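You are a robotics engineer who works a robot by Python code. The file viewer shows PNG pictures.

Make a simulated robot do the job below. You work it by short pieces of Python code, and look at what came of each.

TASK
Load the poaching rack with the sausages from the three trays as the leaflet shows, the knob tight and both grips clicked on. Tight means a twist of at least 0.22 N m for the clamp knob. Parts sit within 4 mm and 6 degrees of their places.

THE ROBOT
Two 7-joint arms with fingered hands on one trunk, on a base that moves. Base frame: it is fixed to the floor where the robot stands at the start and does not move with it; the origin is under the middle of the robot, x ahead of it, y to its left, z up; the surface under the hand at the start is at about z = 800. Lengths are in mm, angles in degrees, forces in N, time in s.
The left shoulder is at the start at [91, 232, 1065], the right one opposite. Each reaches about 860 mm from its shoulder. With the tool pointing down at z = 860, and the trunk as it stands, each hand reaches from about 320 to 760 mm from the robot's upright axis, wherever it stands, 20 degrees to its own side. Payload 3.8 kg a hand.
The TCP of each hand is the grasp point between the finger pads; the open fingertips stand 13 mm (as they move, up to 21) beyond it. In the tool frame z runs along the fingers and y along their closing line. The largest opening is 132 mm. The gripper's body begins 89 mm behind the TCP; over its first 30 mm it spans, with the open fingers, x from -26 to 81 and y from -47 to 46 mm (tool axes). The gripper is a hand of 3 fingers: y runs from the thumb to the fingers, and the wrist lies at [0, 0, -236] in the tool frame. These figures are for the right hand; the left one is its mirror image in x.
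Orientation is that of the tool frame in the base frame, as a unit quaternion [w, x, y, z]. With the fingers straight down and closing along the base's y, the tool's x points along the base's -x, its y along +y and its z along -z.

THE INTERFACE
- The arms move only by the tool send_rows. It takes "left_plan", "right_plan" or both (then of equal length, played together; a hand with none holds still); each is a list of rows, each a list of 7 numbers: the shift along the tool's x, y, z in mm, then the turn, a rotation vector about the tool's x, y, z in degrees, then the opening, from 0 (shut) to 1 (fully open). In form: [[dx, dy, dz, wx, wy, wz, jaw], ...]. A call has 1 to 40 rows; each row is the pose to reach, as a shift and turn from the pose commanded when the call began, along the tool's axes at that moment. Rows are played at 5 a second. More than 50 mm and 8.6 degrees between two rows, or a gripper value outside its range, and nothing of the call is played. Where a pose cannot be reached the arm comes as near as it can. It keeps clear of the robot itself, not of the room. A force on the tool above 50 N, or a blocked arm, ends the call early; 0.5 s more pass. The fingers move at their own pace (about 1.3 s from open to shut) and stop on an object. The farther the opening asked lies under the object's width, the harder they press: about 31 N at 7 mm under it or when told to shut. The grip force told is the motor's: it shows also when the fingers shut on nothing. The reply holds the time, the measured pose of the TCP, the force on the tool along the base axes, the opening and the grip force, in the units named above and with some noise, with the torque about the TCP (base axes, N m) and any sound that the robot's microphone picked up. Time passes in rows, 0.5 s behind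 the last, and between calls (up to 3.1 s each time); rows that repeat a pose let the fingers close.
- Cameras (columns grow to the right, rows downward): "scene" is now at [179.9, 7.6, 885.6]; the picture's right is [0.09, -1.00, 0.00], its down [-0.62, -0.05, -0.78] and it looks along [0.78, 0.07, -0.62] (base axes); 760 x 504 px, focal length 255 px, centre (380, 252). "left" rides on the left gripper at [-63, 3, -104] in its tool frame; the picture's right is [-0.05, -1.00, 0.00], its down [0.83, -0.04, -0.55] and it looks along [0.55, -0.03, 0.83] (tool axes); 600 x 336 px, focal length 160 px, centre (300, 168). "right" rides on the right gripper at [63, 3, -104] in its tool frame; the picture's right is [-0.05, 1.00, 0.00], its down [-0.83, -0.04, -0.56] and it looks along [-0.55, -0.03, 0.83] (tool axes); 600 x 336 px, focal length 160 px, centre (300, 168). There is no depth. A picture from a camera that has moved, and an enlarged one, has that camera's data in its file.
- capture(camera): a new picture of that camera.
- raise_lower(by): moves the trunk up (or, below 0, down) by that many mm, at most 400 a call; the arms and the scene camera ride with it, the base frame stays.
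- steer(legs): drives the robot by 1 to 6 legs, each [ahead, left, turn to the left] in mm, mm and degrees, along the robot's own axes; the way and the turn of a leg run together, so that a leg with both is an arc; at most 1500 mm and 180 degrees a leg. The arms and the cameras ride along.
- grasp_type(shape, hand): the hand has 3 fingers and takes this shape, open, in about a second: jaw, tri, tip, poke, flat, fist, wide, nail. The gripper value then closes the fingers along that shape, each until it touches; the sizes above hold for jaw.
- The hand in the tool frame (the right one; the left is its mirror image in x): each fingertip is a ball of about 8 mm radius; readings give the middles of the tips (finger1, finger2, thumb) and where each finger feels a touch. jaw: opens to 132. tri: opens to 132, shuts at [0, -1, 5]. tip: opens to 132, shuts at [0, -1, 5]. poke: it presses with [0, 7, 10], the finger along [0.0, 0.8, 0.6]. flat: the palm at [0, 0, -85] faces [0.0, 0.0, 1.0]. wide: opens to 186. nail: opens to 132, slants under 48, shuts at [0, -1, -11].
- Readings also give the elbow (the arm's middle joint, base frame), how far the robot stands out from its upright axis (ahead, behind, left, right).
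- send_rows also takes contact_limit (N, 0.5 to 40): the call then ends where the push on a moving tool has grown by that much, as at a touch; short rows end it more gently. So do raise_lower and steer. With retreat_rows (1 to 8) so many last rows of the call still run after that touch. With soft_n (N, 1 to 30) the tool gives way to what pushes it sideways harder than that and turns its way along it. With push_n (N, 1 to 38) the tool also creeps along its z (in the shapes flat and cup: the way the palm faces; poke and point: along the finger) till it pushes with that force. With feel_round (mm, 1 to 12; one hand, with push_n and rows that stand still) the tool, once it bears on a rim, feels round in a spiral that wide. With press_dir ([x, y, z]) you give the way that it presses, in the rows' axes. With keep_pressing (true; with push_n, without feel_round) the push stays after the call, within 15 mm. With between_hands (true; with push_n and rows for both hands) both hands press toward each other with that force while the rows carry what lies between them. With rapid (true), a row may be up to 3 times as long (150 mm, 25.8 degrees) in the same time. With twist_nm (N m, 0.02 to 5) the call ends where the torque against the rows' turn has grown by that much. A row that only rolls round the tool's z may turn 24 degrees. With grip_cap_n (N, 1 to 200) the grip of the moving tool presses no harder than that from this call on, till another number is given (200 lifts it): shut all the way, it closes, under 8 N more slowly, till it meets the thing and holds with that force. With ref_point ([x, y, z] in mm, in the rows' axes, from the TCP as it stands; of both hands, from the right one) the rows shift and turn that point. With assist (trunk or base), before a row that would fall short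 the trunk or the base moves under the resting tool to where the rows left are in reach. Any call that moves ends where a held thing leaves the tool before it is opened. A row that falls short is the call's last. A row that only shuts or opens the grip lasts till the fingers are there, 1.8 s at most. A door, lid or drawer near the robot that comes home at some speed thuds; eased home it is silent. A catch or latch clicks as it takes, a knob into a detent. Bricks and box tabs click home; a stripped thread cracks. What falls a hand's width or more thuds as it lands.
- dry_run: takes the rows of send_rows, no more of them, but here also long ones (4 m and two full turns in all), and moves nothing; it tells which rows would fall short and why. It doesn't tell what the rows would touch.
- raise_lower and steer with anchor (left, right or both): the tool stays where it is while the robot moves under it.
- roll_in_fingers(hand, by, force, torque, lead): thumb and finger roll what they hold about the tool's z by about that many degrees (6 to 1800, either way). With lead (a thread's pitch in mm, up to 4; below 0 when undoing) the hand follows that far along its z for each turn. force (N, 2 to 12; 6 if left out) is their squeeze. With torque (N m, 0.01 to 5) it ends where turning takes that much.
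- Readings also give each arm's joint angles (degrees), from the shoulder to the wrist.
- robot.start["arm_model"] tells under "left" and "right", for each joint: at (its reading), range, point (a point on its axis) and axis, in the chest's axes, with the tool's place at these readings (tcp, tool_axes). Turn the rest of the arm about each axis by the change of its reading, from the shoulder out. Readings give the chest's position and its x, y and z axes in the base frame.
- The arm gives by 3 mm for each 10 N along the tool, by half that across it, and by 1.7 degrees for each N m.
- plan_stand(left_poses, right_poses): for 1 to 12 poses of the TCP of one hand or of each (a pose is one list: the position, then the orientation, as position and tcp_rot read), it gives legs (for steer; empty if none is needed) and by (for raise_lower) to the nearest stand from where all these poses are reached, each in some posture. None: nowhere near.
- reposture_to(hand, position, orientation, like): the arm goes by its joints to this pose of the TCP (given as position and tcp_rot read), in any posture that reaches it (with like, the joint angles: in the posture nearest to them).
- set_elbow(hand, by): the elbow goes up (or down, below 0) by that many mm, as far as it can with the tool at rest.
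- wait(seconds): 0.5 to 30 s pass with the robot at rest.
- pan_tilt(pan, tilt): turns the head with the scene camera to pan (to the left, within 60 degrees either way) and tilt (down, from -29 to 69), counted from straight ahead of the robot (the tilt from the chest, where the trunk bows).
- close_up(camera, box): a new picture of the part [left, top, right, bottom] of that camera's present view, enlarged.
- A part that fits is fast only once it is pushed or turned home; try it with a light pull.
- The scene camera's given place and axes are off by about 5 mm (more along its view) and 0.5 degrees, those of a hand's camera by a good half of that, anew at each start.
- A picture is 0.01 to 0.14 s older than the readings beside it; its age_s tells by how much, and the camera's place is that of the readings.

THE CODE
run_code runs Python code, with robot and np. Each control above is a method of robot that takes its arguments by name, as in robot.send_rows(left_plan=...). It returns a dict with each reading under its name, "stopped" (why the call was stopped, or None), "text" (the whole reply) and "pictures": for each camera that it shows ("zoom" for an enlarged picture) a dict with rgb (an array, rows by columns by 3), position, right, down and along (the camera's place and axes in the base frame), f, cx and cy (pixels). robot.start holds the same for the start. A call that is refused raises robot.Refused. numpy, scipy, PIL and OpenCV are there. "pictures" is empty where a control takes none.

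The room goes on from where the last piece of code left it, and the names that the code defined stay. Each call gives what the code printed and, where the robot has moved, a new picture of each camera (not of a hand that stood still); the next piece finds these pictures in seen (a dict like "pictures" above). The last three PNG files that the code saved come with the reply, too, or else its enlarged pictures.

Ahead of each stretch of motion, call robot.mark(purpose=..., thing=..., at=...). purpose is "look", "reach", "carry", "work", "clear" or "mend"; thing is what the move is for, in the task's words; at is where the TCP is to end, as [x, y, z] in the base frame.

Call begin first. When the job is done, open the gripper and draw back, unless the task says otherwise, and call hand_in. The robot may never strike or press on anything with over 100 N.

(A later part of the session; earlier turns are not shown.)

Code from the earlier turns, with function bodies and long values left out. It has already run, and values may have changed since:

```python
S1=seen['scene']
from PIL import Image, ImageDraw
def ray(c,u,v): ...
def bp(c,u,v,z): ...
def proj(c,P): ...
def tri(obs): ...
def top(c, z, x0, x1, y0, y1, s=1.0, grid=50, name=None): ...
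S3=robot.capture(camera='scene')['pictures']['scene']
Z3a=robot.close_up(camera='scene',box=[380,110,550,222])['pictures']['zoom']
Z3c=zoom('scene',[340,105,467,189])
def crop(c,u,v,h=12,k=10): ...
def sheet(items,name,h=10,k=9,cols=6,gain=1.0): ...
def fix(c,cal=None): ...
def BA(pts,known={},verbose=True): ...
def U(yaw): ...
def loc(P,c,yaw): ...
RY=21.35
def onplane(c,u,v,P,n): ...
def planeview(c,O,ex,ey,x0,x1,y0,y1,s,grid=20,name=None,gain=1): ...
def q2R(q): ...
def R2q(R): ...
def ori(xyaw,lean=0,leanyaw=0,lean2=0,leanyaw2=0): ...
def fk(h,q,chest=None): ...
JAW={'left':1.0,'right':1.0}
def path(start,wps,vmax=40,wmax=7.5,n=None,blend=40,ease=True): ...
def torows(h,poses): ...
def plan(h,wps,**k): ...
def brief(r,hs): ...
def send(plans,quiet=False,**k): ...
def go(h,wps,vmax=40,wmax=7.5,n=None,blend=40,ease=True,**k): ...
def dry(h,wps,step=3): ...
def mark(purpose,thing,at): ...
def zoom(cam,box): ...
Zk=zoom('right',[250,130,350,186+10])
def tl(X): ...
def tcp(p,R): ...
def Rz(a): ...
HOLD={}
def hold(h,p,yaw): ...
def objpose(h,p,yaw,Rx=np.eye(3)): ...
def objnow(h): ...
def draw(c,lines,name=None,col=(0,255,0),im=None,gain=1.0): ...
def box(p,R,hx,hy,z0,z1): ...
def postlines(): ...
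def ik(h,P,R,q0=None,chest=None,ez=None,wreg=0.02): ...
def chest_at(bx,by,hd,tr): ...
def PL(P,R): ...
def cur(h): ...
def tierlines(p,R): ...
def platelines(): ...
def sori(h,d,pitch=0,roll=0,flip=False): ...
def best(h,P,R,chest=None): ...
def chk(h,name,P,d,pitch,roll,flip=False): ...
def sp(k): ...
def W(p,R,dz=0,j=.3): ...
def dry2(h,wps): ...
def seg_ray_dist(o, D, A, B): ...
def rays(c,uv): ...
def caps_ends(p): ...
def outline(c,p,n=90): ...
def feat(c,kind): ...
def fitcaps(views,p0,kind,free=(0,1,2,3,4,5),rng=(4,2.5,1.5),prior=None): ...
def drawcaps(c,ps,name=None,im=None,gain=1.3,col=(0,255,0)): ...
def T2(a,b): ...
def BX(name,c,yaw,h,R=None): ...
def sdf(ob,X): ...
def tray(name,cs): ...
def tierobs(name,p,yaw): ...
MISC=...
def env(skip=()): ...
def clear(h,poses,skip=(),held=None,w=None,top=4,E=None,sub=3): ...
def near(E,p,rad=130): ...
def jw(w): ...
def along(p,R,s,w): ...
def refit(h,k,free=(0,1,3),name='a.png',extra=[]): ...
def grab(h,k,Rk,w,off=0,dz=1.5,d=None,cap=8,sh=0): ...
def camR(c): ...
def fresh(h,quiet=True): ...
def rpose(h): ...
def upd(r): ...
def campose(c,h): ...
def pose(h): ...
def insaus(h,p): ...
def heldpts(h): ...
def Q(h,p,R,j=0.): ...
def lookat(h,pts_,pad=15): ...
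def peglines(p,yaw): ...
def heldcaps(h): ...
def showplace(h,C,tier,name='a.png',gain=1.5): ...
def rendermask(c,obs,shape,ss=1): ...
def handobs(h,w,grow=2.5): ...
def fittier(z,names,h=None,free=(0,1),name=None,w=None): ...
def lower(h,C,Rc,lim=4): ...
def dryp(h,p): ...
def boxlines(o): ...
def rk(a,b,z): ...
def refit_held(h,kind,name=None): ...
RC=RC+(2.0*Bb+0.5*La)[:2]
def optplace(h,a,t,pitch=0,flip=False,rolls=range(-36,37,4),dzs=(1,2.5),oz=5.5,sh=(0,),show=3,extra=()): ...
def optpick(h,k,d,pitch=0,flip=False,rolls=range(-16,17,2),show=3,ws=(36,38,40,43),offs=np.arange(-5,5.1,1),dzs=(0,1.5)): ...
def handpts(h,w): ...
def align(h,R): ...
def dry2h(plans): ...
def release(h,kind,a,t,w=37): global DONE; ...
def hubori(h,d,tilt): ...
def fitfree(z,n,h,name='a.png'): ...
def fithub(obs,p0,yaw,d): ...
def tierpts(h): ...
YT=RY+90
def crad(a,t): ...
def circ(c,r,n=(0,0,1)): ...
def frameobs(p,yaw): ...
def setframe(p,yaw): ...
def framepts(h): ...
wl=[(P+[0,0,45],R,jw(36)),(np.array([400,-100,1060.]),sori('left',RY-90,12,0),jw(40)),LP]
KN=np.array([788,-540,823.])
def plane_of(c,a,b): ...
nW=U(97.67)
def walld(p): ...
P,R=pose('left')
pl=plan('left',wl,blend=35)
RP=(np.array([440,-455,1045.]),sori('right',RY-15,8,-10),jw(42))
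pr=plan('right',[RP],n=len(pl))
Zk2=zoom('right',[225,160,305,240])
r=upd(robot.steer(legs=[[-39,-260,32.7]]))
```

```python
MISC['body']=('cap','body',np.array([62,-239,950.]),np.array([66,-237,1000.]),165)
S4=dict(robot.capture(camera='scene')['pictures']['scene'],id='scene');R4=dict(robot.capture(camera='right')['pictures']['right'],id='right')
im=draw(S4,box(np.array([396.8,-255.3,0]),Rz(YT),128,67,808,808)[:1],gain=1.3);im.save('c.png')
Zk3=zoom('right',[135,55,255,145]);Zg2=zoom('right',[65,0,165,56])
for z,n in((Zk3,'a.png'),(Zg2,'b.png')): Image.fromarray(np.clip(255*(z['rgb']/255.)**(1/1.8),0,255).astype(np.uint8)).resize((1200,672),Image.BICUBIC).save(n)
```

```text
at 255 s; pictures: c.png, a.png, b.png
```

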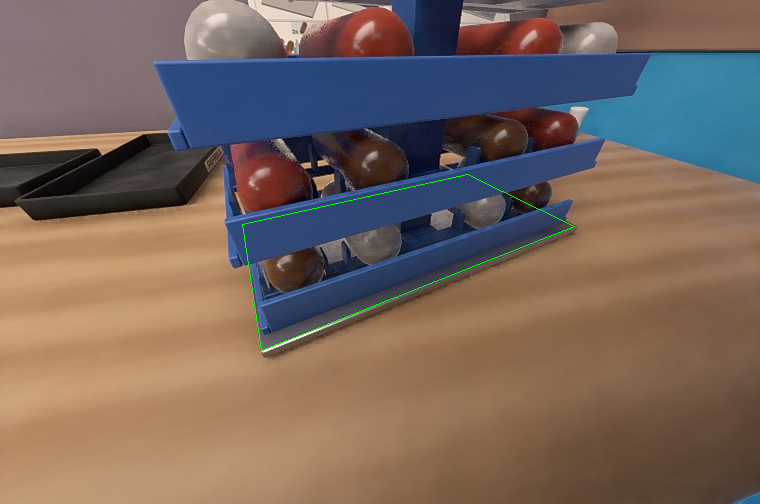

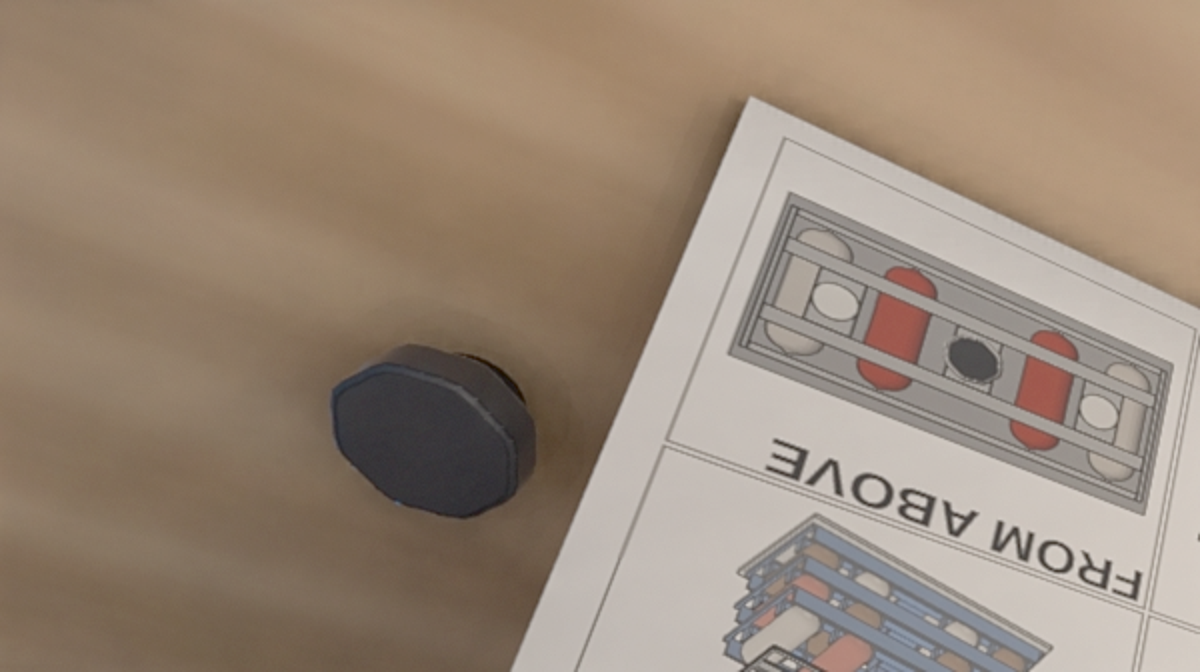

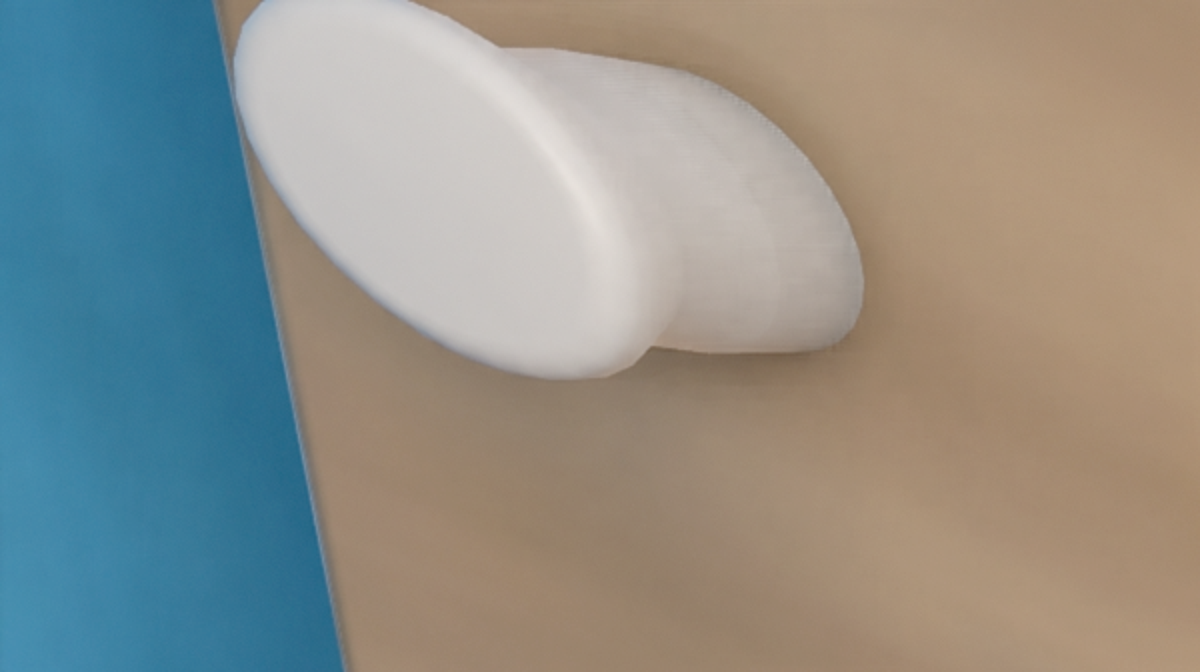

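```python
Kt,e=tri([(fix(Zk3),212.5,219.5),(fix(Zk),301,271),(fix(Zk2),256,205)]);print('knob top',Kt,e)
V=np.array([bp(fix(Zk3),u/2,v/2,Kt[2]-1) for u,v in [(334,386),(385,362),(465,388),(515,440),(513,495),(463,517),(395,502),(335,440)]]);print(np.c_[V[:,:2]-Kt[:2],np.linalg.norm(V[:,:2]-Kt[:2],axis=1),np.degrees(np.arctan2(V[:,1]-Kt[1],V[:,0]-Kt[0]))])
print('leaflet BR',tri([(fix(Zk3),374.5,48),(fix(Zk),397,135),(fix(Zk2),291,79)]))
print('leaflet TR',tri([(fix(R4),127,280),(fix(S3),354,38),(fix(S1),438,212)]))
print('g2 top',tri([(fix(Zg2),215,92),(fix(Z3c),519,212),(fix(Z3a),209,137)]),bp(fix(Z3c),511,313,801))
g2=tri([(fix(Zg2),215,92),(fix(Z3c),519,212),(fix(Z3a),209,137)])[0]
n_=fix(Z3c)['along'].copy();n_[2]=0;rr=ray(fix(Z3c),519,250);rr[2]=0
for (u1,u2,v) in [(488,551,222),(493,541,255),(487,538,305)]:
    a=onplane(fix(Z3c),u1,v,g2,rr);b=onplane(fix(Z3c),u2,v,g2,rr);print('dia',np.linalg.norm(a-b).round(1),'z',a[2].round(1))
r=upd(robot.grasp_type(shape='tip',hand='right'));JAW['right']=1.0;brief(r,['right']);print(r['right_fingertips'],r['right_shape'])
```

```text
knob top [ 788.28 -539.99  831.5 ] [0.52, 0.74, 0.63]
[[  -2.68  -17.49   17.7   -98.73]
 [ -13.81   -9.73   16.89 -144.84]
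 [ -16.17    5.05   16.94  162.65]
 [  -8.83   16.46   18.67  118.21]
 [   5.69   19.01   19.84   73.34]
 [  17.22   10.81   20.33   32.11]
 [  20.6    -2.43   20.74   -6.73]
 [  10.69  -15.49   18.82  -55.39]]
leaflet BR (array([ 687.37, -505.35,  805.57]), [0.48, 0.58, 0.33])
leaflet TR (array([ 831.2 , -484.62, 1067.04]), [0.85, 0.74, 1.5])
g2 top (array([ 692.81, -617.29,  848.66]), [0.24, 0.17, 0.1]) [ 695.79 -622.08  801.  ]
dia 28.8 z 843.6
dia 22.2 z 829.0
dia 24.1 z 805.9
t=255.4 stopped=None
 right: pos [648.7, -407.6, 1043.7] F [0.1, -0.7, 1.3] M [-0.01, -0.02, 0.0] w 130.8 gf 0.1 q [93.7, 111.8, -52.9, 96.1, 117.9, -94.2, -80.5]
[[11.9, 72.3, 6.1], [-12.0, 73.4, 6.2], [0.5, -74.9, 3.6]] tip
at 255 s; pictures: scene, right
```

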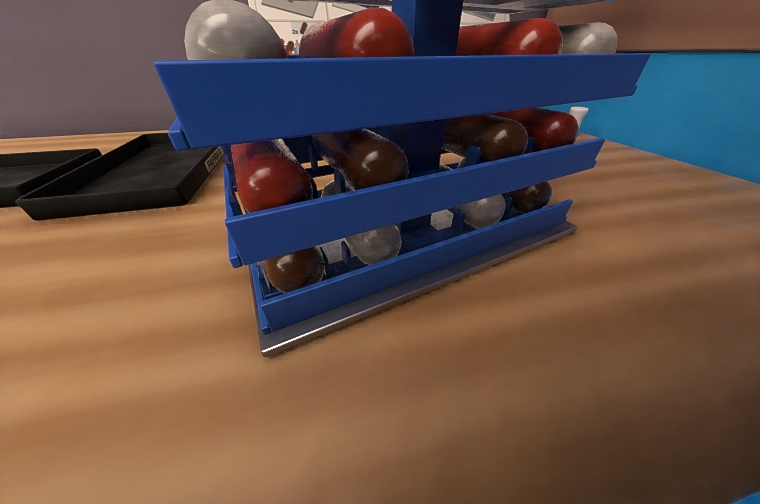

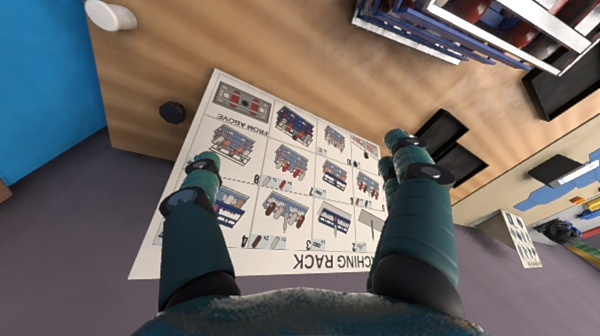

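```python
lb=np.array([[631,-96,805.6],[687.4,-505.4,805.6],[831.2,-484.6,1067],[778,-72,1067]]);ex=lb[1]-lb[0];ex/=np.linalg.norm(ex);ey=lb[2]-lb[1];ey-=ex*(ex@ey);ey/=np.linalg.norm(ey);ez=np.cross(ex,ey)
MISC['leaflet']=BX('leaflet',lb[1]-207*ex+150*ey+(2 if ez[0]>0 else -2)*ez,0,[207,152,2.5],R=np.stack([ex,ey,ez],1))
KN=np.array([789.3,-539.7,824.])
MISC['g2']=('cap','g2',np.array([693,-617.5,805.]),np.array([693,-617.5,838.]),14.4)
E=[MISC[k_] for k_ in('leaflet','lbase','wall','g2')]
for lean in (0,4,8):
    for xy in range(-190,-70,15):
        Rn=ori(xy,lean,-82)
        c=clear('right',[along(KN,Rn,s,50) for s in(0,12,25)],E=E,top=2,sub=1)
        q,e,ea,el=ik('right',tcp(KN,Rn),Rn,[75,94,-66,57,107,-78,-100],wreg=.01)
        print(lean,xy,c,round(e+ea,1),round(q[6]),round(walld(el)))
```

```text
0 -190 [(1.4, 'leaflet', 'body', 854), (11.9, 'lbase', 'nail', 829)] 0.0 -64 151
0 -175 [(-0.0, 'leaflet', 'body', 854), (12.7, 'lbase', 'nail', 829)] 0.0 -79 151
0 -160 [(0.3, 'leaflet', 'body', 854), (12.0, 'lbase', 'nail', 829)] 0.0 -94 151
0 -145 [(-0.8, 'leaflet', 'f12.0', 854), (12.2, 'lbase', 'nail', 829)] 0.0 -109 151
0 -130 [(1.5, 'leaflet', 'f22.25', 854), (14.0, 'lbase', 'nail', 829)] 0.0 -124 151
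0 -115 [(0.7, 'leaflet', 'f22.0', 854), (17.9, 'lbase', 'nail', 829)] 0.0 -139 151
0 -100 [(-0.5, 'leaflet', 'cam2', 854), (24.2, 'lbase', 'nail', 829)] 0.0 -154 151
0 -85 [(-3.1, 'leaflet', 'cam2', 854), (31.5, 'lbase', 'f20.0', 829)] 0.0 -169 150
4 -190 [(11.2, 'leaflet', 'body', 854), (14.3, 'lbase', 'nail', 829)] 0.0 -68 151
4 -175 [(9.6, 'leaflet', 'f12.5', 854), (14.8, 'lbase', 'nail', 829)] 0.0 -83 150
4 -160 [(4.8, 'leaflet', 'f12.0', 854), (14.3, 'lbase', 'nail', 829)] 0.0 -98 150
4 -145 [(3.7, 'leaflet', 'f12.0', 854), (14.5, 'lbase', 'nail', 829)] 0.0 -113 150
4 -130 [(3.0, 'leaflet', 'f22.0', 854), (15.8, 'lbase', 'nail', 829)] 0.0 -128 150
4 -115 [(5.9, 'leaflet', 'f22.0', 854), (19.1, 'lbase', 'nail', 829)] 0.0 -143 150
4 -100 [(10.0, 'leaflet', 'cam2', 854), (24.7, 'lbase', 'nail', 829)] 0.0 -158 150
4 -85 [(7.1, 'leaflet', 'cam2', 854), (32.0, 'lbase', 'f20.0', 829)] 0.0 -172 147
8 -190 [(16.8, 'lbase', 'nail', 829), (19.9, 'leaflet', 'f12.5', 853)] 0.0 -72 151
8 -175 [(12.9, 'leaflet', 'f12.25', 853), (17.1, 'lbase', 'nail', 829)] 0.0 -87 151
8 -160 [(6.5, 'leaflet', 'f12.0', 853), (16.8, 'lbase', 'nail', 829)] 0.0 -102 150
8 -145 [(8.9, 'leaflet', 'f12.0', 841), (16.9, 'lbase', 'nail', 829)] 0.0 -117 150
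8 -130 [(5.9, 'leaflet', 'f22.0', 853), (17.9, 'lbase', 'nail', 829)] 0.0 -132 150
8 -115 [(10.4, 'leaflet', 'f22.0', 841), (20.5, 'lbase', 'nail', 829)] 0.0 -147 150
8 -100 [(19.1, 'leaflet', 'f22.0', 829), (25.4, 'lbase', 'nail', 829)] 0.0 -162 150
8 -85 [(16.3, 'leaflet', 'cam2', 841), (32.6, 'lbase', 'nail', 829)] 3.6 -172 142
at 255 s; pictures: none, as the robot has not moved
```

```python
for lean in (0,2,3):
    for xy in (-215,-205,-195,-105,-98):
        Rn=ori(xy,lean,-82);print(lean,xy,clear('right',[along(KN,Rn,0,46)],E=E,top=2,sub=1))
Rn=ori(-200,7,-82)
w=[(np.array([660,-540,985.]),ori(-170,7,-82),jw(70)),(tcp(KN+[-12,-32,55],Rn),Rn,jw(50))]
p=plan('right',w,blend=50);print(len(p),clear('right',p,top=4),clear('right',p,w=130,top=2))
dryp('right',p+[along(KN,ori(-200,3,-82),0,46)])
```

```text
0 -215 [(5.0, 'leaflet', 'cam', 829), (15.1, 'lbase', 'nail', 829)]
0 -205 [(9.5, 'leaflet', 'body', 829), (13.7, 'lbase', 'nail', 829)]
0 -195 [(6.9, 'leaflet', 'body', 829), (13.0, 'lbase', 'nail', 829)]
0 -105 [(10.0, 'leaflet', 'f22.0', 829), (22.5, 'lbase', 'nail', 829)]
0 -98 [(6.0, 'leaflet', 'cam2', 829), (25.6, 'lbase', 'nail', 829)]
2 -215 [(6.5, 'leaflet', 'cam', 829), (15.9, 'lbase', 'nail', 829)]
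2 -205 [(12.9, 'leaflet', 'body', 829), (14.6, 'lbase', 'nail', 829)]
2 -195 [(10.4, 'leaflet', 'body', 829), (14.0, 'lbase', 'nail', 829)]
2 -105 [(11.3, 'leaflet', 'f22.0', 829), (22.8, 'lbase', 'nail', 829)]
2 -98 [(8.7, 'leaflet', 'cam2', 829), (25.8, 'lbase', 'nail', 829)]
3 -215 [(7.5, 'leaflet', 'cam', 829), (16.3, 'lbase', 'nail', 829)]
3 -205 [(14.6, 'leaflet', 'body', 829), (15.1, 'lbase', 'nail', 829)]
3 -195 [(12.2, 'leaflet', 'body', 829), (14.5, 'lbase', 'nail', 829)]
3 -105 [(12.1, 'leaflet', 'f22.0', 829), (23.0, 'lbase', 'nail', 829)]
3 -98 [(10.4, 'leaflet', 'cam2', 829), (26.0, 'lbase', 'nail', 829)]
10 [(13.2, 'leaflet', 'f11.0', 908), (54.3, 'g2', 'nail', 903), (59.9, 'wall', 'wrist', 884), (63.2, 'table', 'nail', 884)] [(-9.9, 'leaflet', 'f10.5', 908), (46.7, 'g2', 'nail', 897)]
dry: every row is in reach
at 255 s; pictures: scene
```

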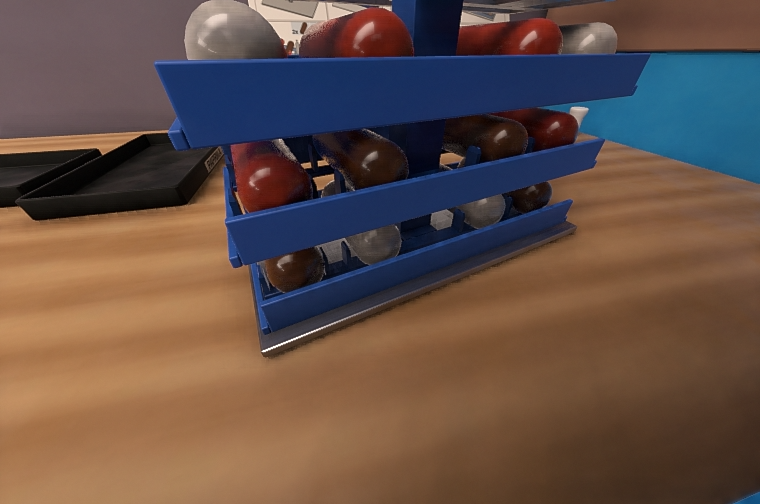

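```python
Rn=ori(-205,6,-82)
w=[(np.array([655,-520,1010.]),ori(-170,6,-82),jw(70)),(np.array([700,-572,945.]),Rn,jw(50))]
p=plan('right',w,blend=40);print(len(p),clear('right',p,w=130,top=2))
r=send({'right':p});print(r['right_fingertips'],r['right_elbow'],walld(r['right_elbow']))
```

```text
11 [(13.9, 'leaflet', 'nail', 945), (71.7, 'wall', 'th1.0', 945)]
t=258.1 stopped=None
 right: pos [701.2, -572.4, 944.3] F [-1.4, 0.1, 0.6] M [-0.01, -0.03, 0.0] w 48.6 gf 0.0 q [78.6, 116.8, -66.4, 78.6, 119.1, -83.0, -48.9]
 right joints allow a turn about the tool's z of: [220.0, -120.0]
  err right [ 1.6  0.1 -0.2] [ 0.2 -0.1  0.1]
[[11.4, 32.2, 4.8], [-12.1, 31.6, 4.4], [-0.3, -33.1, 4.2]] [411.8, -657.4, 1200.3] 98.05842398698316
at 258 s; pictures: scene, right
```

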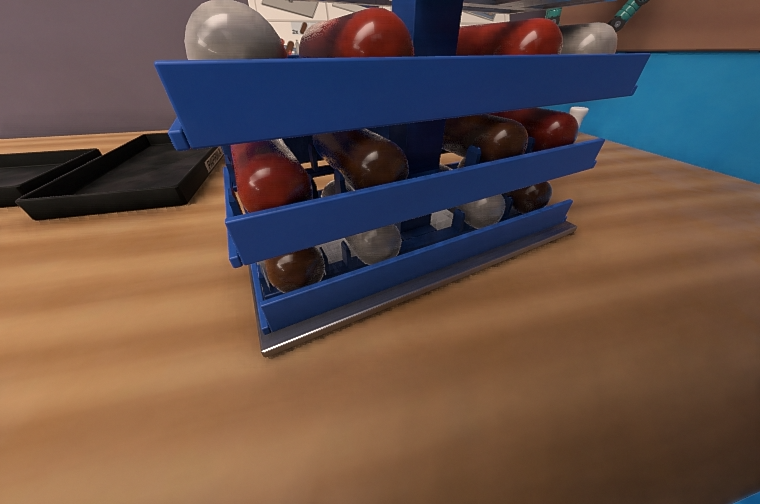

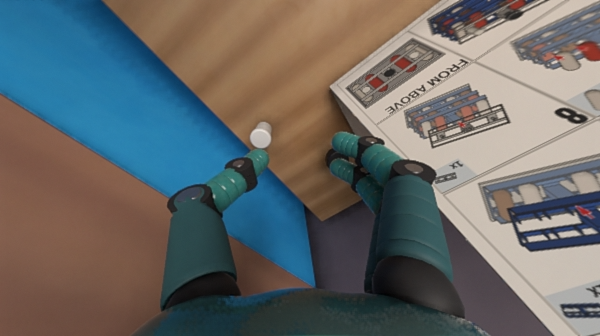

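```python
Rn=ori(-205,4,-82)
w=[(np.array([775,-590,880.]),ori(-205,6,-82),jw(50)),(tcp(KN+[0,-9,32],Rn),Rn,jw(50))]
p=plan('right',w,vmax=25,blend=25);c1=clear('right',p,top=3);print(len(p),c1)
if c1[0][0]>8 and dryp('right',p):
    r=send({'right':p});print(r['right_elbow'],walld(r['right_elbow']))
    zK=lookat('right',[KN+[a,b,c] for a in(-30,30) for b in(-30,30) for c in(-23,8)],5)
    draw(zK,[circ([*KN[:2],831.5],18.6),circ([*KN[:2],815.5],18.6)],gain=1.8).resize((1200,672),Image.BICUBIC).save('a.png')
```

```text
8 [(20.2, 'leaflet', 'body', 861), (42.0, 'table', 'nail', 861), (45.4, 'g2', 'nail', 902)]
dry: every row is in reach
t=260.1 stopped=None
 right: pos [786.9, -550.5, 861.3] F [0.3, 1.6, -1.0] M [-0.02, -0.02, -0.05] w 50.1 gf 0.0 q [80.0, 94.0, -66.4, 53.0, 108.6, -83.2, -53.5]
 right joints allow a turn about the tool's z of: [220.0, -110.0]
  err right [-2.  -0.2 -1. ] [-0.3  0.  -0.3]
[496.6, -595.5, 1124.9] 148.08659208681996
at 260 s; pictures: scene, right, a.png
```

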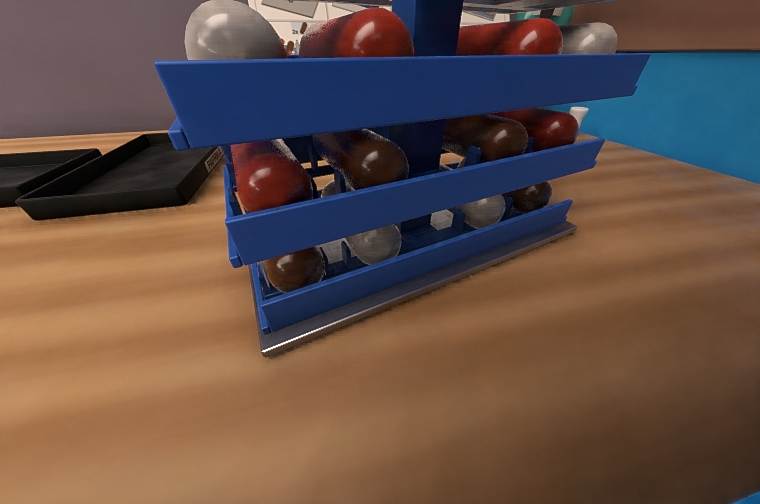

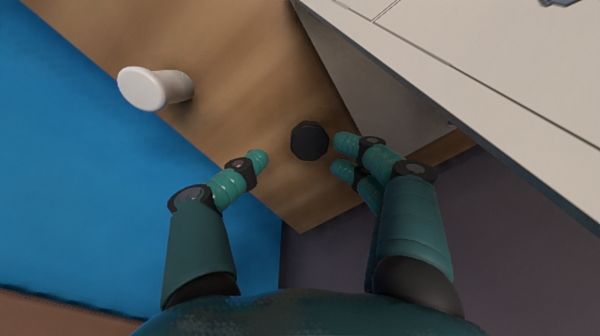

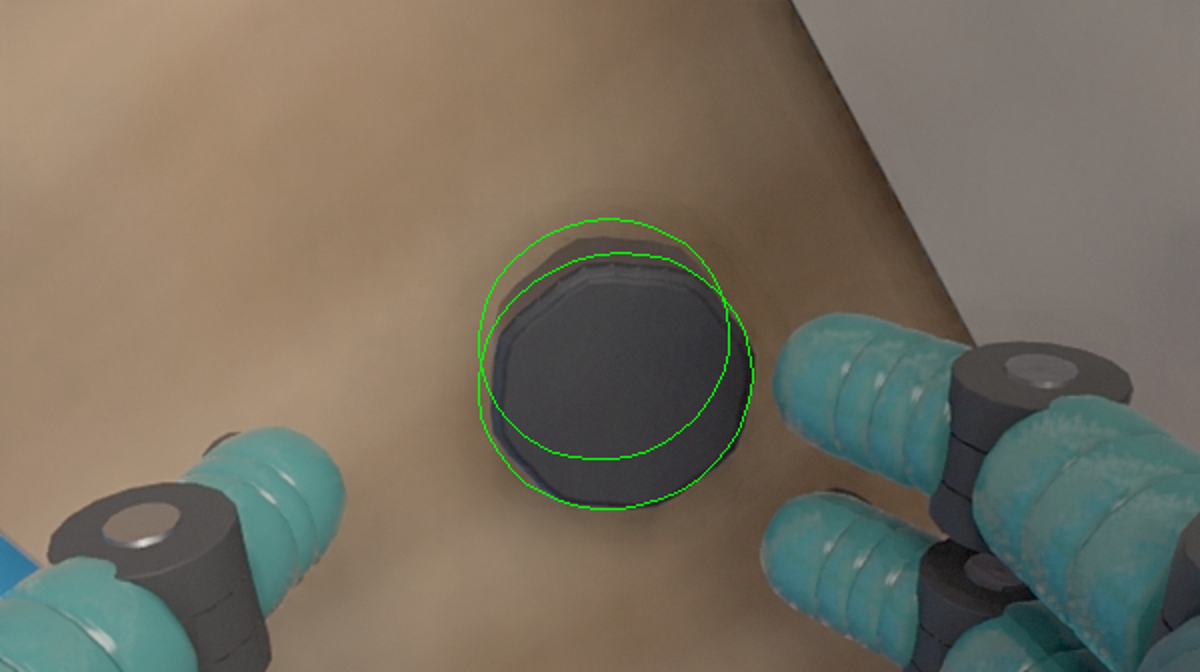

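```python
kc=bp(fix(zK),311,192.3,830.8);print(kc)
c=dict(seen['right'],id='right');draw(c,[[lb[1]+t*(lb[2]-lb[1]) for t in np.linspace(0,.42,12)]],gain=1.3).resize((1200,672),Image.BICUBIC).save('b.png')
KN=np.r_[kc[:2],823.3];Rn=ori(-205,1,-82)
G=KN-1.2*Rn[:,1]
p=plan('right',[(tcp(G+[0,-2,17],ori(-205,2.5,-82)),ori(-205,2.5,-82),jw(49)),(tcp(G,Rn),Rn,jw(46))],vmax=10,blend=5);c1=clear('right',p,top=3);print(c1)
if c1[0][0]>6:
    r=send({'right':p})
    P,R=pose('right');r=send({'right':[(P,R,0.)]},grip_cap_n=14,quiet=True);brief(r,['right']);print(r['right_fingertips'])
    zK=zoom('right',[255,115,345,205])
    draw(zK,[circ([*KN[:2],831],18),circ([*KN[:2],815.5],18)],gain=1.8).resize((1200,672),Image.BICUBIC).save('a.png')
```

```text
[ 789.17 -538.71  830.8 ]
[(11.0, 'leaflet', 'body', 830), (11.0, 'table', 'nail', 828), (13.6, 'lbase', 'nail', 828)]
t=261.6 stopped=None
 right: pos [789.6, -541.6, 828.1] F [0.4, 0.0, 0.8] M [-0.03, 0.01, -0.02] w 45.9 gf 0.0 q [79.2, 91.4, -69.7, 54.4, 107.1, -78.8, -51.2]
 right joints allow a turn about the tool's z of: [220.0, -120.0]
  err right [ 1.3 -0.8 -0.3] [0.2 0.2 0.1]
t=263.1 stopped=None
 right: pos [789.6, -541.7, 828.3] F [0.5, 0.2, -0.6] M [-0.02, -0.02, -0.03] w 29.8 gf 11.5 q [79.2, 91.5, -69.7, 54.4, 107.1, -78.8, -51.2]
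 right joints allow a turn about the tool's z of: [220.0, -120.0] | left_mean force: [-0.01, 0.14, -0.09] | right_mean force: [-0.19, 0.12, 0.21] | right_touch: [[7.3, 18.8, 4.9], [-9.2, 18.8, 5.2], [0.7, -17.1, 4.3]]
[[11.8, 23.0, 4.7], [-12.2, 24.6, 5.4], [0.6, -22.4, 4.4]]
at 263 s; pictures: scene, right, b.png, a.png
```

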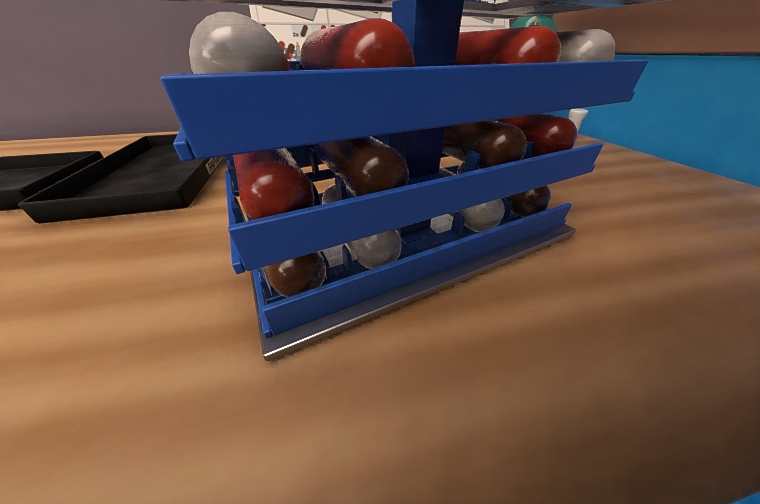

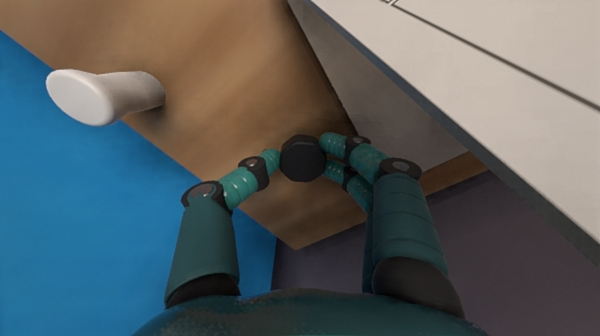

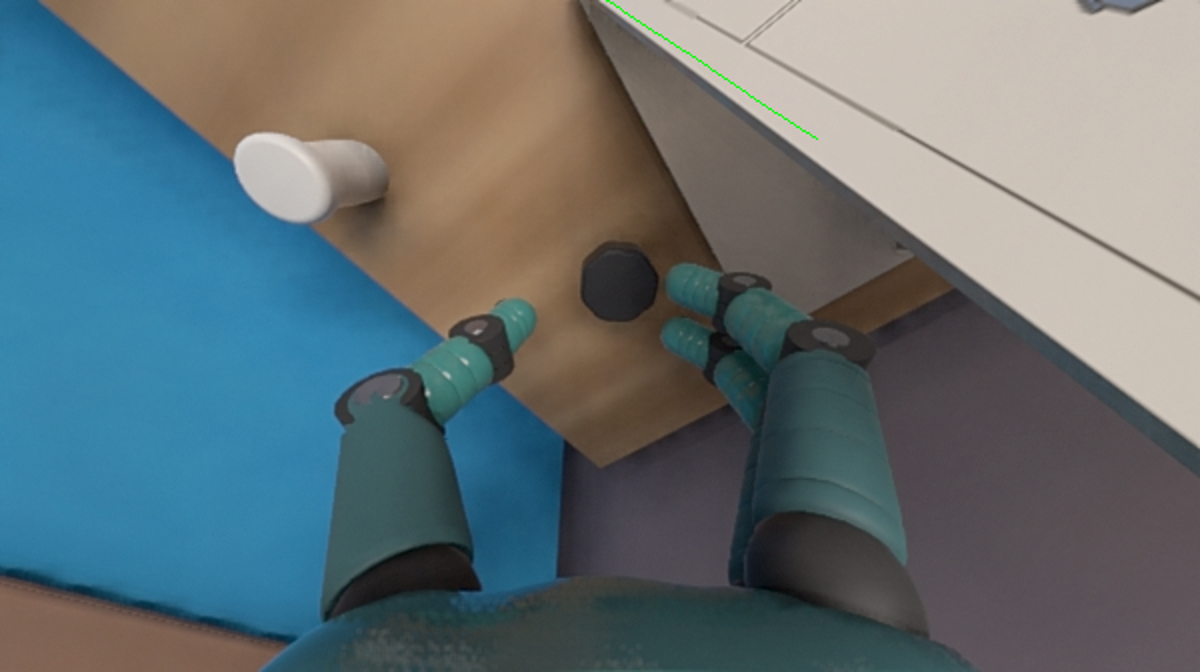

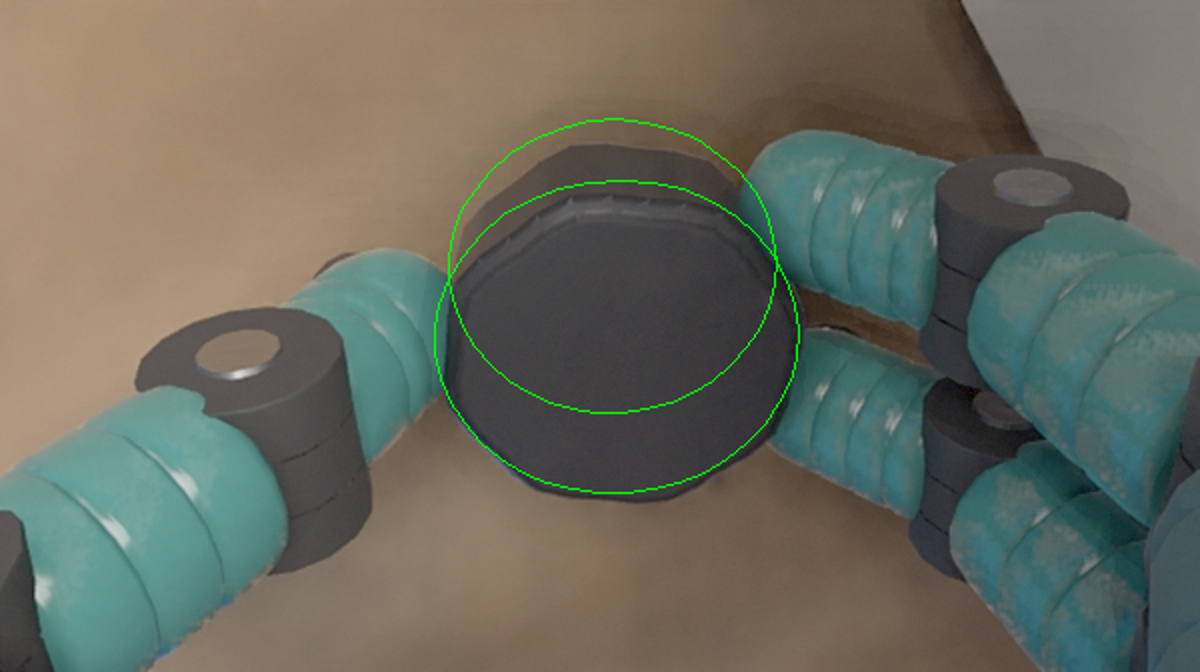

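```python
kc=bp(fix(zK),312,174.5,830.8);hold('right',[kc[0],kc[1],801],0);print(kc,HOLD['right'][0])
MISC['leaflet'][2][:]+=4*U(-82)
P,R=pose('right')
w=[(P+[0,-14,12],ori(-205,2,-82),0),(np.array([772,-588,880.]),ori(-205,5,-82),0),(np.array([680,-565,935.]),ori(-185,3,-82),0),(np.array([600,-490,975.]),ori(-150,0,-82),0)]
KH=np.array([[*(HOLD['right'][0]-[0,0,z_]),r_] for z_,r_ in((10,11),(22,18))])
p=plan('right',w,vmax=32,blend=25);c1=clear('right',p,top=4,w=32,held=KH);print(len(p),c1)
if dryp('right',p):
    mark('carry','clamp knob',[*RC,1017])
    r=send({'right':p});print(r['right_elbow'],walld(r['right_elbow']))
    if not r['stopped']:
        r=upd(robot.raise_lower(by=75));brief(r,['right']);print(r['right_elbow'],r['chest position'],r['trunk travel left (down, up)'])
```

```text
[ 789.42 -538.13  830.8 ] [ 1.25  1.75 26.79]
13 [(4.9, 'table', 'held', 834), (14.3, 'leaflet', 'body', 834), (16.5, 'table', 'nail', 834), (27.5, 'lbase', 'nail', 834)]
dry: every row is in reach
t=266.2 stopped=None
 right: pos [599.6, -490.1, 974.5] F [0.4, -0.8, 0.1] M [0.0, -0.02, 0.02] w 30.2 gf 13.4 q [83.5, 126.6, -59.8, 111.8, 114.7, -84.4, -76.6]
 right joints allow a turn about the tool's z of: [260.0, -90.0] | right_touch: [[7.5, 18.1, 4.6], [-9.3, 18.5, 5.6], [1.7, -16.5, 3.8]]
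  err right [-1.6  1.4  0.4] [ 0.1 -0.1 -0.2]
[364.3, -673.5, 1230.7] 88.44216341369614
t=267.7 stopped=None
 right: pos [600.5, -489.6, 1047.9] F [0.0, 0.3, -0.3] M [0.0, 0.01, -0.02] w 30.2 gf 13.5 q [55.8, 112.7, -43.1, 104.3, 110.8, -87.5, -74.0]
 right_touch: [[8.1, 18.4, 4.5], [-9.0, 17.2, 5.2], [0.6, -17.6, 4.4]]
[375.9, -684.2, 1288.3] [31.6, -260.1, 1170.8] [-466.0, 16.0]
at 268 s; pictures: scene, right, left
```

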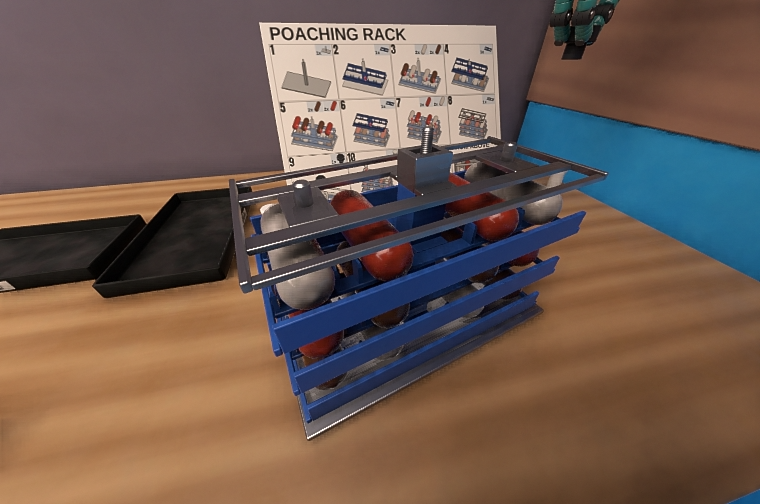

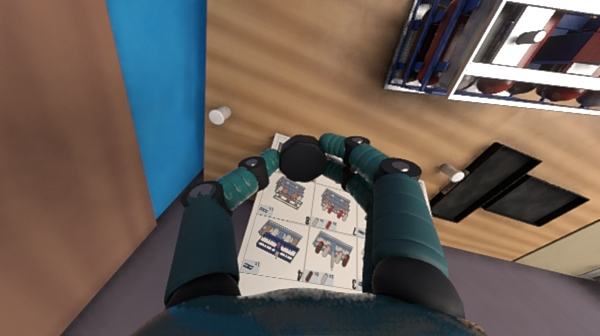

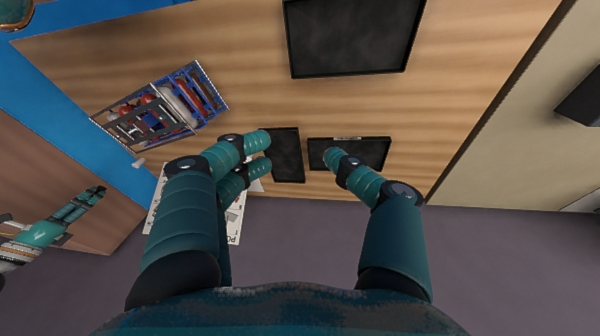

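```python
MISC['body']=('cap','body',np.array([45,-250,1030.]),np.array([45,-250,1080.]),165)
o_,Ro_=HOLD['right'];yawk=np.degrees(np.arctan2(*(objnow('right')[1][[1,0],0])));print(yawk)
YK=yawk+70
w=[(*objpose('right',[470,-335,1045],yawk+50),0),(*objpose('right',[*RC,1035],YK),0)]
p=plan('right',w,blend=40);print(len(p),clear('right',p,top=3,w=32,held=KH))
Pk,Rk=objpose('right',[*RC,985],YK)
turn=[(Pk,Rz(-a)@Rk,0) for a in range(0,241,20)]
if dryp('right',p+turn):
    r=send({'right':p});print(r['right_elbow'])
    pk=objnow('right')[0];print(loc(pk,RC,RY))
    Za=lookat('right',[np.r_[RC,z_]+[a,b,0] for z_ in(975,1065) for a in(-22,22) for b in(-22,22)],4)
    im=draw(Za,[circ(pk+[0,0,30],18)],gain=1.6);draw(Za,[circ([*RC,990.3],4)]+box(np.r_[RC,952],Rz(YT),14.7,11.6,22.3,22.3)[:1],col=(255,0,0),im=im).resize((1200,672),Image.BICUBIC).save('a.png')
    Zs=lookat('scene',[np.r_[RC,z_]+[a,b,0] for z_ in(965,1070) for a in(-22,22) for b in(-30,30)],4)
    im=draw(Zs,[circ(pk,10.3),circ(pk+[0,0,14.5],18)],gain=1.6);draw(Zs,[circ([*RC,990.3],4)]+box(np.r_[RC,952],Rz(YT),14.7,11.6,22.3,22.3)[:1],col=(255,0,0),im=im).resize((1140,756),Image.BICUBIC).save('b.png')
```

```text
54.71788661791978
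12 [(43.5, 'stud', 'held', 1062), (59.4, 'stud', 'nail', 1064), (60.0, 'Fhub', 'held', 1062)]
dry: every row is in reach
t=270.6 stopped=None
 right: pos [397.7, -255.2, 1060.9] F [0.2, 0.1, -0.6] M [0.0, 0.01, 0.05] w 30.2 gf 14.0 q [86.2, 72.1, -45.3, 133.5, 110.7, -103.1, -73.4]
 right joints allow a turn about the tool's z of: [250.0, -100.0] | right_touch: [[8.4, 17.3, 4.9], [-9.0, 18.5, 4.9], [1.5, -16.7, 4.2]]
  err right [-2.1 -2.5 -0.3] [ 0.  -0.4  0.1]
[505.0, -524.1, 1225.5]
[  -2.7   -1.7 1034.7]
at 271 s; pictures: scene, right, a.png, b.png
```

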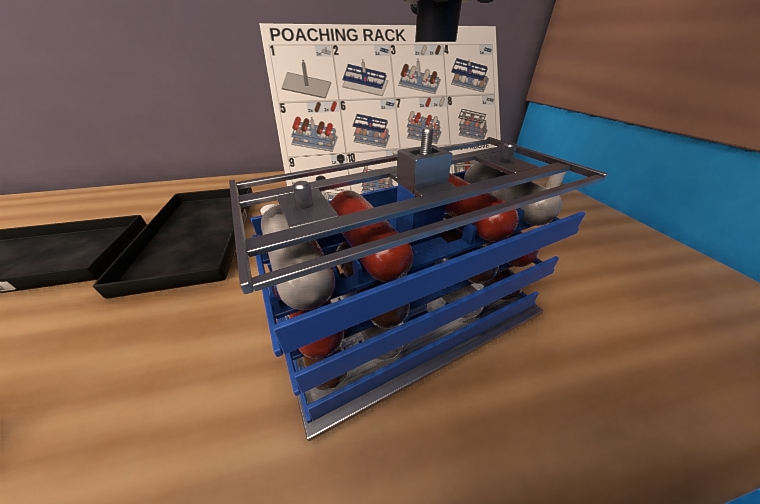

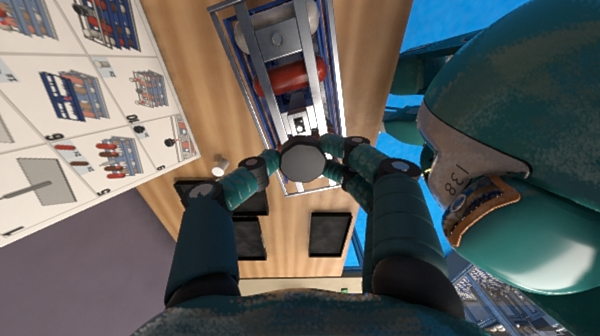

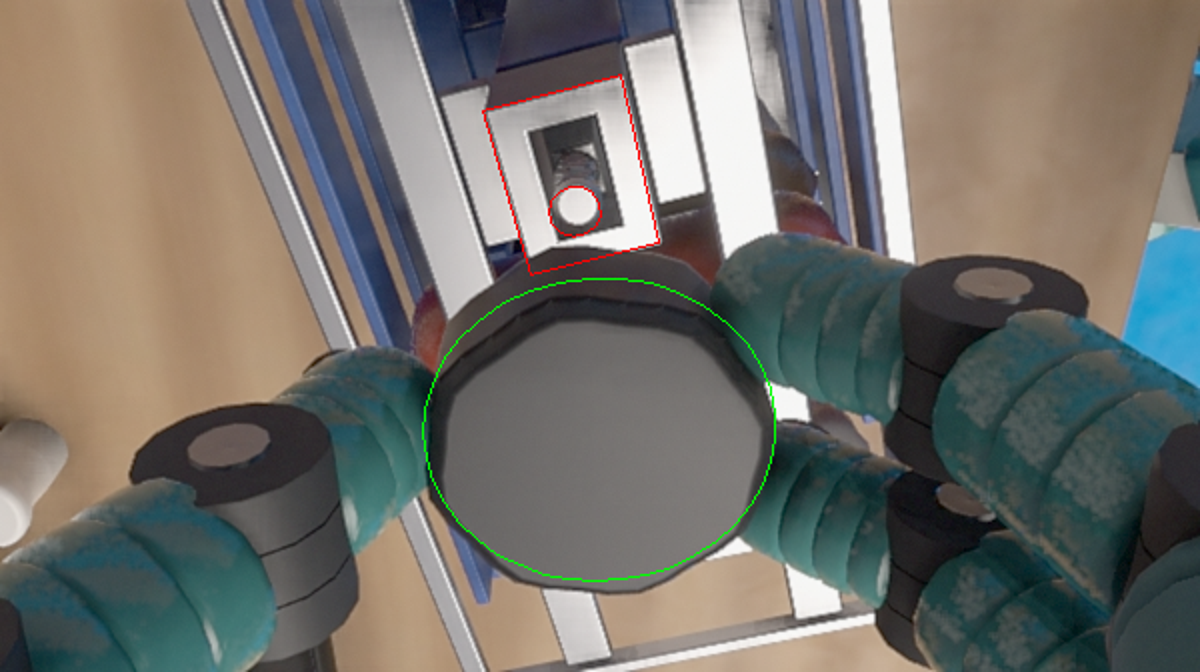

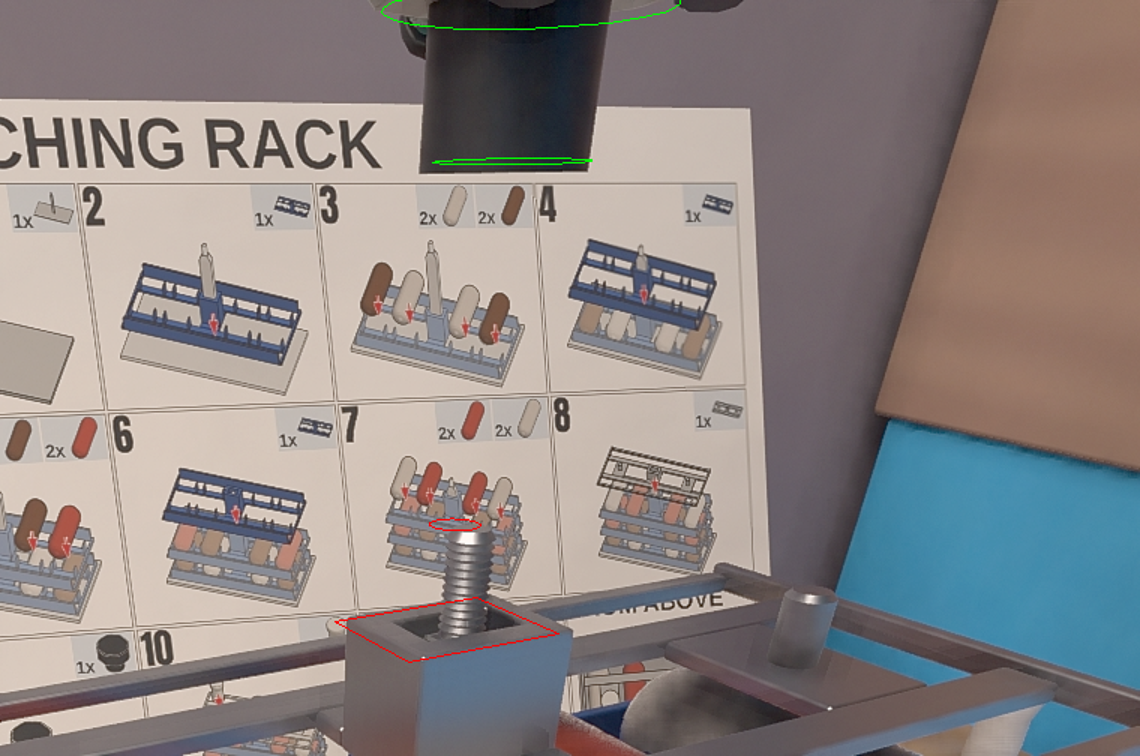

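```python
o,Ro=objnow('right');print(o,HOLD['right'][0],pose('right'))
S=np.array([RC[0],RC[1],0.])
L=[circ(S+[0,0,990],4),circ(S+[0,0,974.3],4),circ(o,10.5),circ(o+[0,0,14.5],18),circ(o+[0,0,30],18)]
z=lookat('scene',[S+[0,30,965],S+[0,-30,965],S+[0,30,1075],S+[0,-30,1075]],pad=10);draw(z,L,'a.png',gain=1.3)
z2=lookat('right',np.r_[circ(S+[0,0,975],25),circ(o+[0,0,30],22)],pad=6);draw(z2,L,'b.png',gain=1.3)
c=robot.capture(camera='scene')['pictures']['scene'];Image.fromarray(c['rgb']).save('c.png')
```

```text
[ 396.54 -256.64 1034.73] [ 1.25  1.75 26.79] (array([ 398.23, -254.68, 1061.48]), array([[ 0.17, -0.98, -0.01],
       [-0.98, -0.17, -0.02],
       [ 0.01,  0.01, -1.  ]]))
at 271 s; pictures: a.png, b.png, c.png
```

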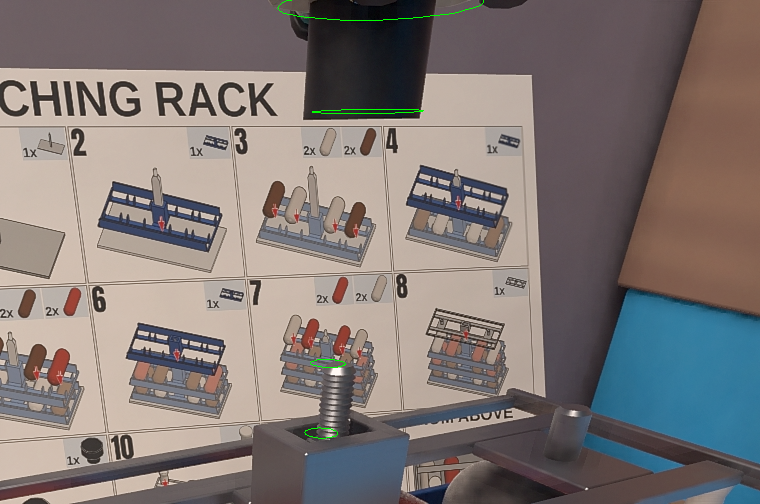

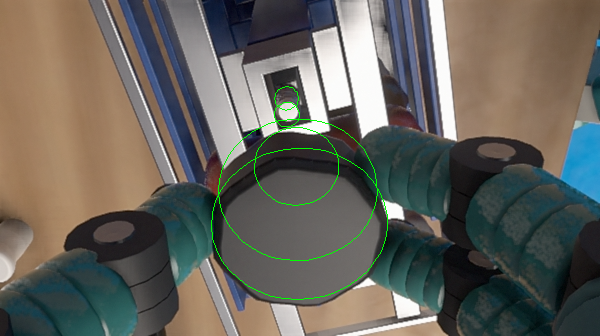

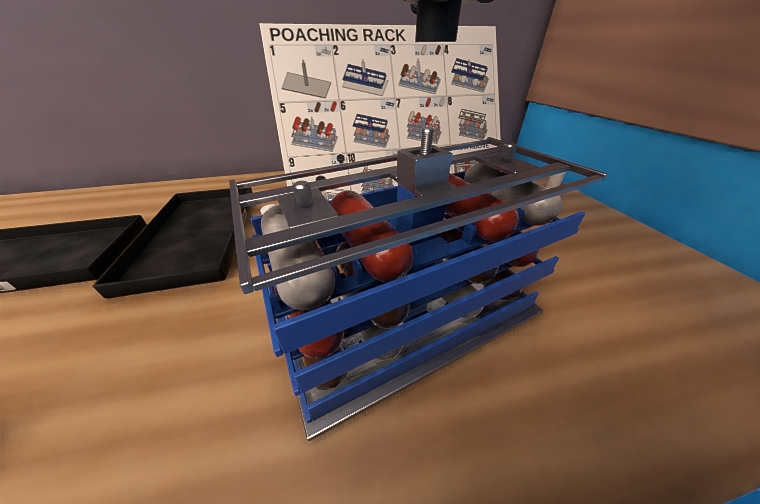

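```python
HOLD['right']=(np.array([0.0,1.5,26.8]),HOLD['right'][1])
P0,R0=pose('right')
R=ori(280)
print(R.round(3), R0.round(3))
tgt=np.array([398.4,-255.6,993.5])
P=tgt-R@HOLD['right'][0]
mark('carry','clamp knob',P)
r=go('right',[(P,R,0.0)],vmax=12,contact_limit=6)
o,Ro=objnow('right');print(o)
L=[circ(S+[0,0,990],4),circ(o,10.5),circ(o+[0,0,14.5],18),circ(o+[0,0,30],18)]
z=lookat('scene',[S+[0,25,965],S+[0,-25,965],S+[0,25,1015],S+[0,-25,1015]],pad=10);draw(z,L,'a.png',gain=1.3)
z2=lookat('right',np.r_[circ(S+[0,0,975],25),circ(o+[0,0,30],22)],pad=6);draw(z2,L,'b.png',gain=1.3)
```

```text
[[ 0.17 -0.98  0.  ]
 [-0.98 -0.17  0.  ]
 [ 0.    0.   -1.  ]] [[ 0.17 -0.98 -0.01]
 [-0.98 -0.17 -0.02]
 [ 0.01  0.01 -1.  ]]
t=272.9 stopped=None
 right: pos [399.2, -255.9, 1020.1] F [0.3, 0.0, -0.6] M [-0.05, 0.03, -0.03] w 30.2 gf 14.0 q [81.6, 73.0, -48.5, 136.6, 103.9, -98.4, -74.3]
 right joints allow a turn about the tool's z of: [250.0, -100.0] | right_touch: [[7.8, 17.2, 4.3], [-8.3, 18.0, 4.9], [0.7, -17.0, 4.3]]
  err right [-1.6  0.3  0.3] [0.  0.3 0. ]
[ 396.7  -255.26  993.77]
at 273 s; pictures: scene, right, a.png, b.png
```

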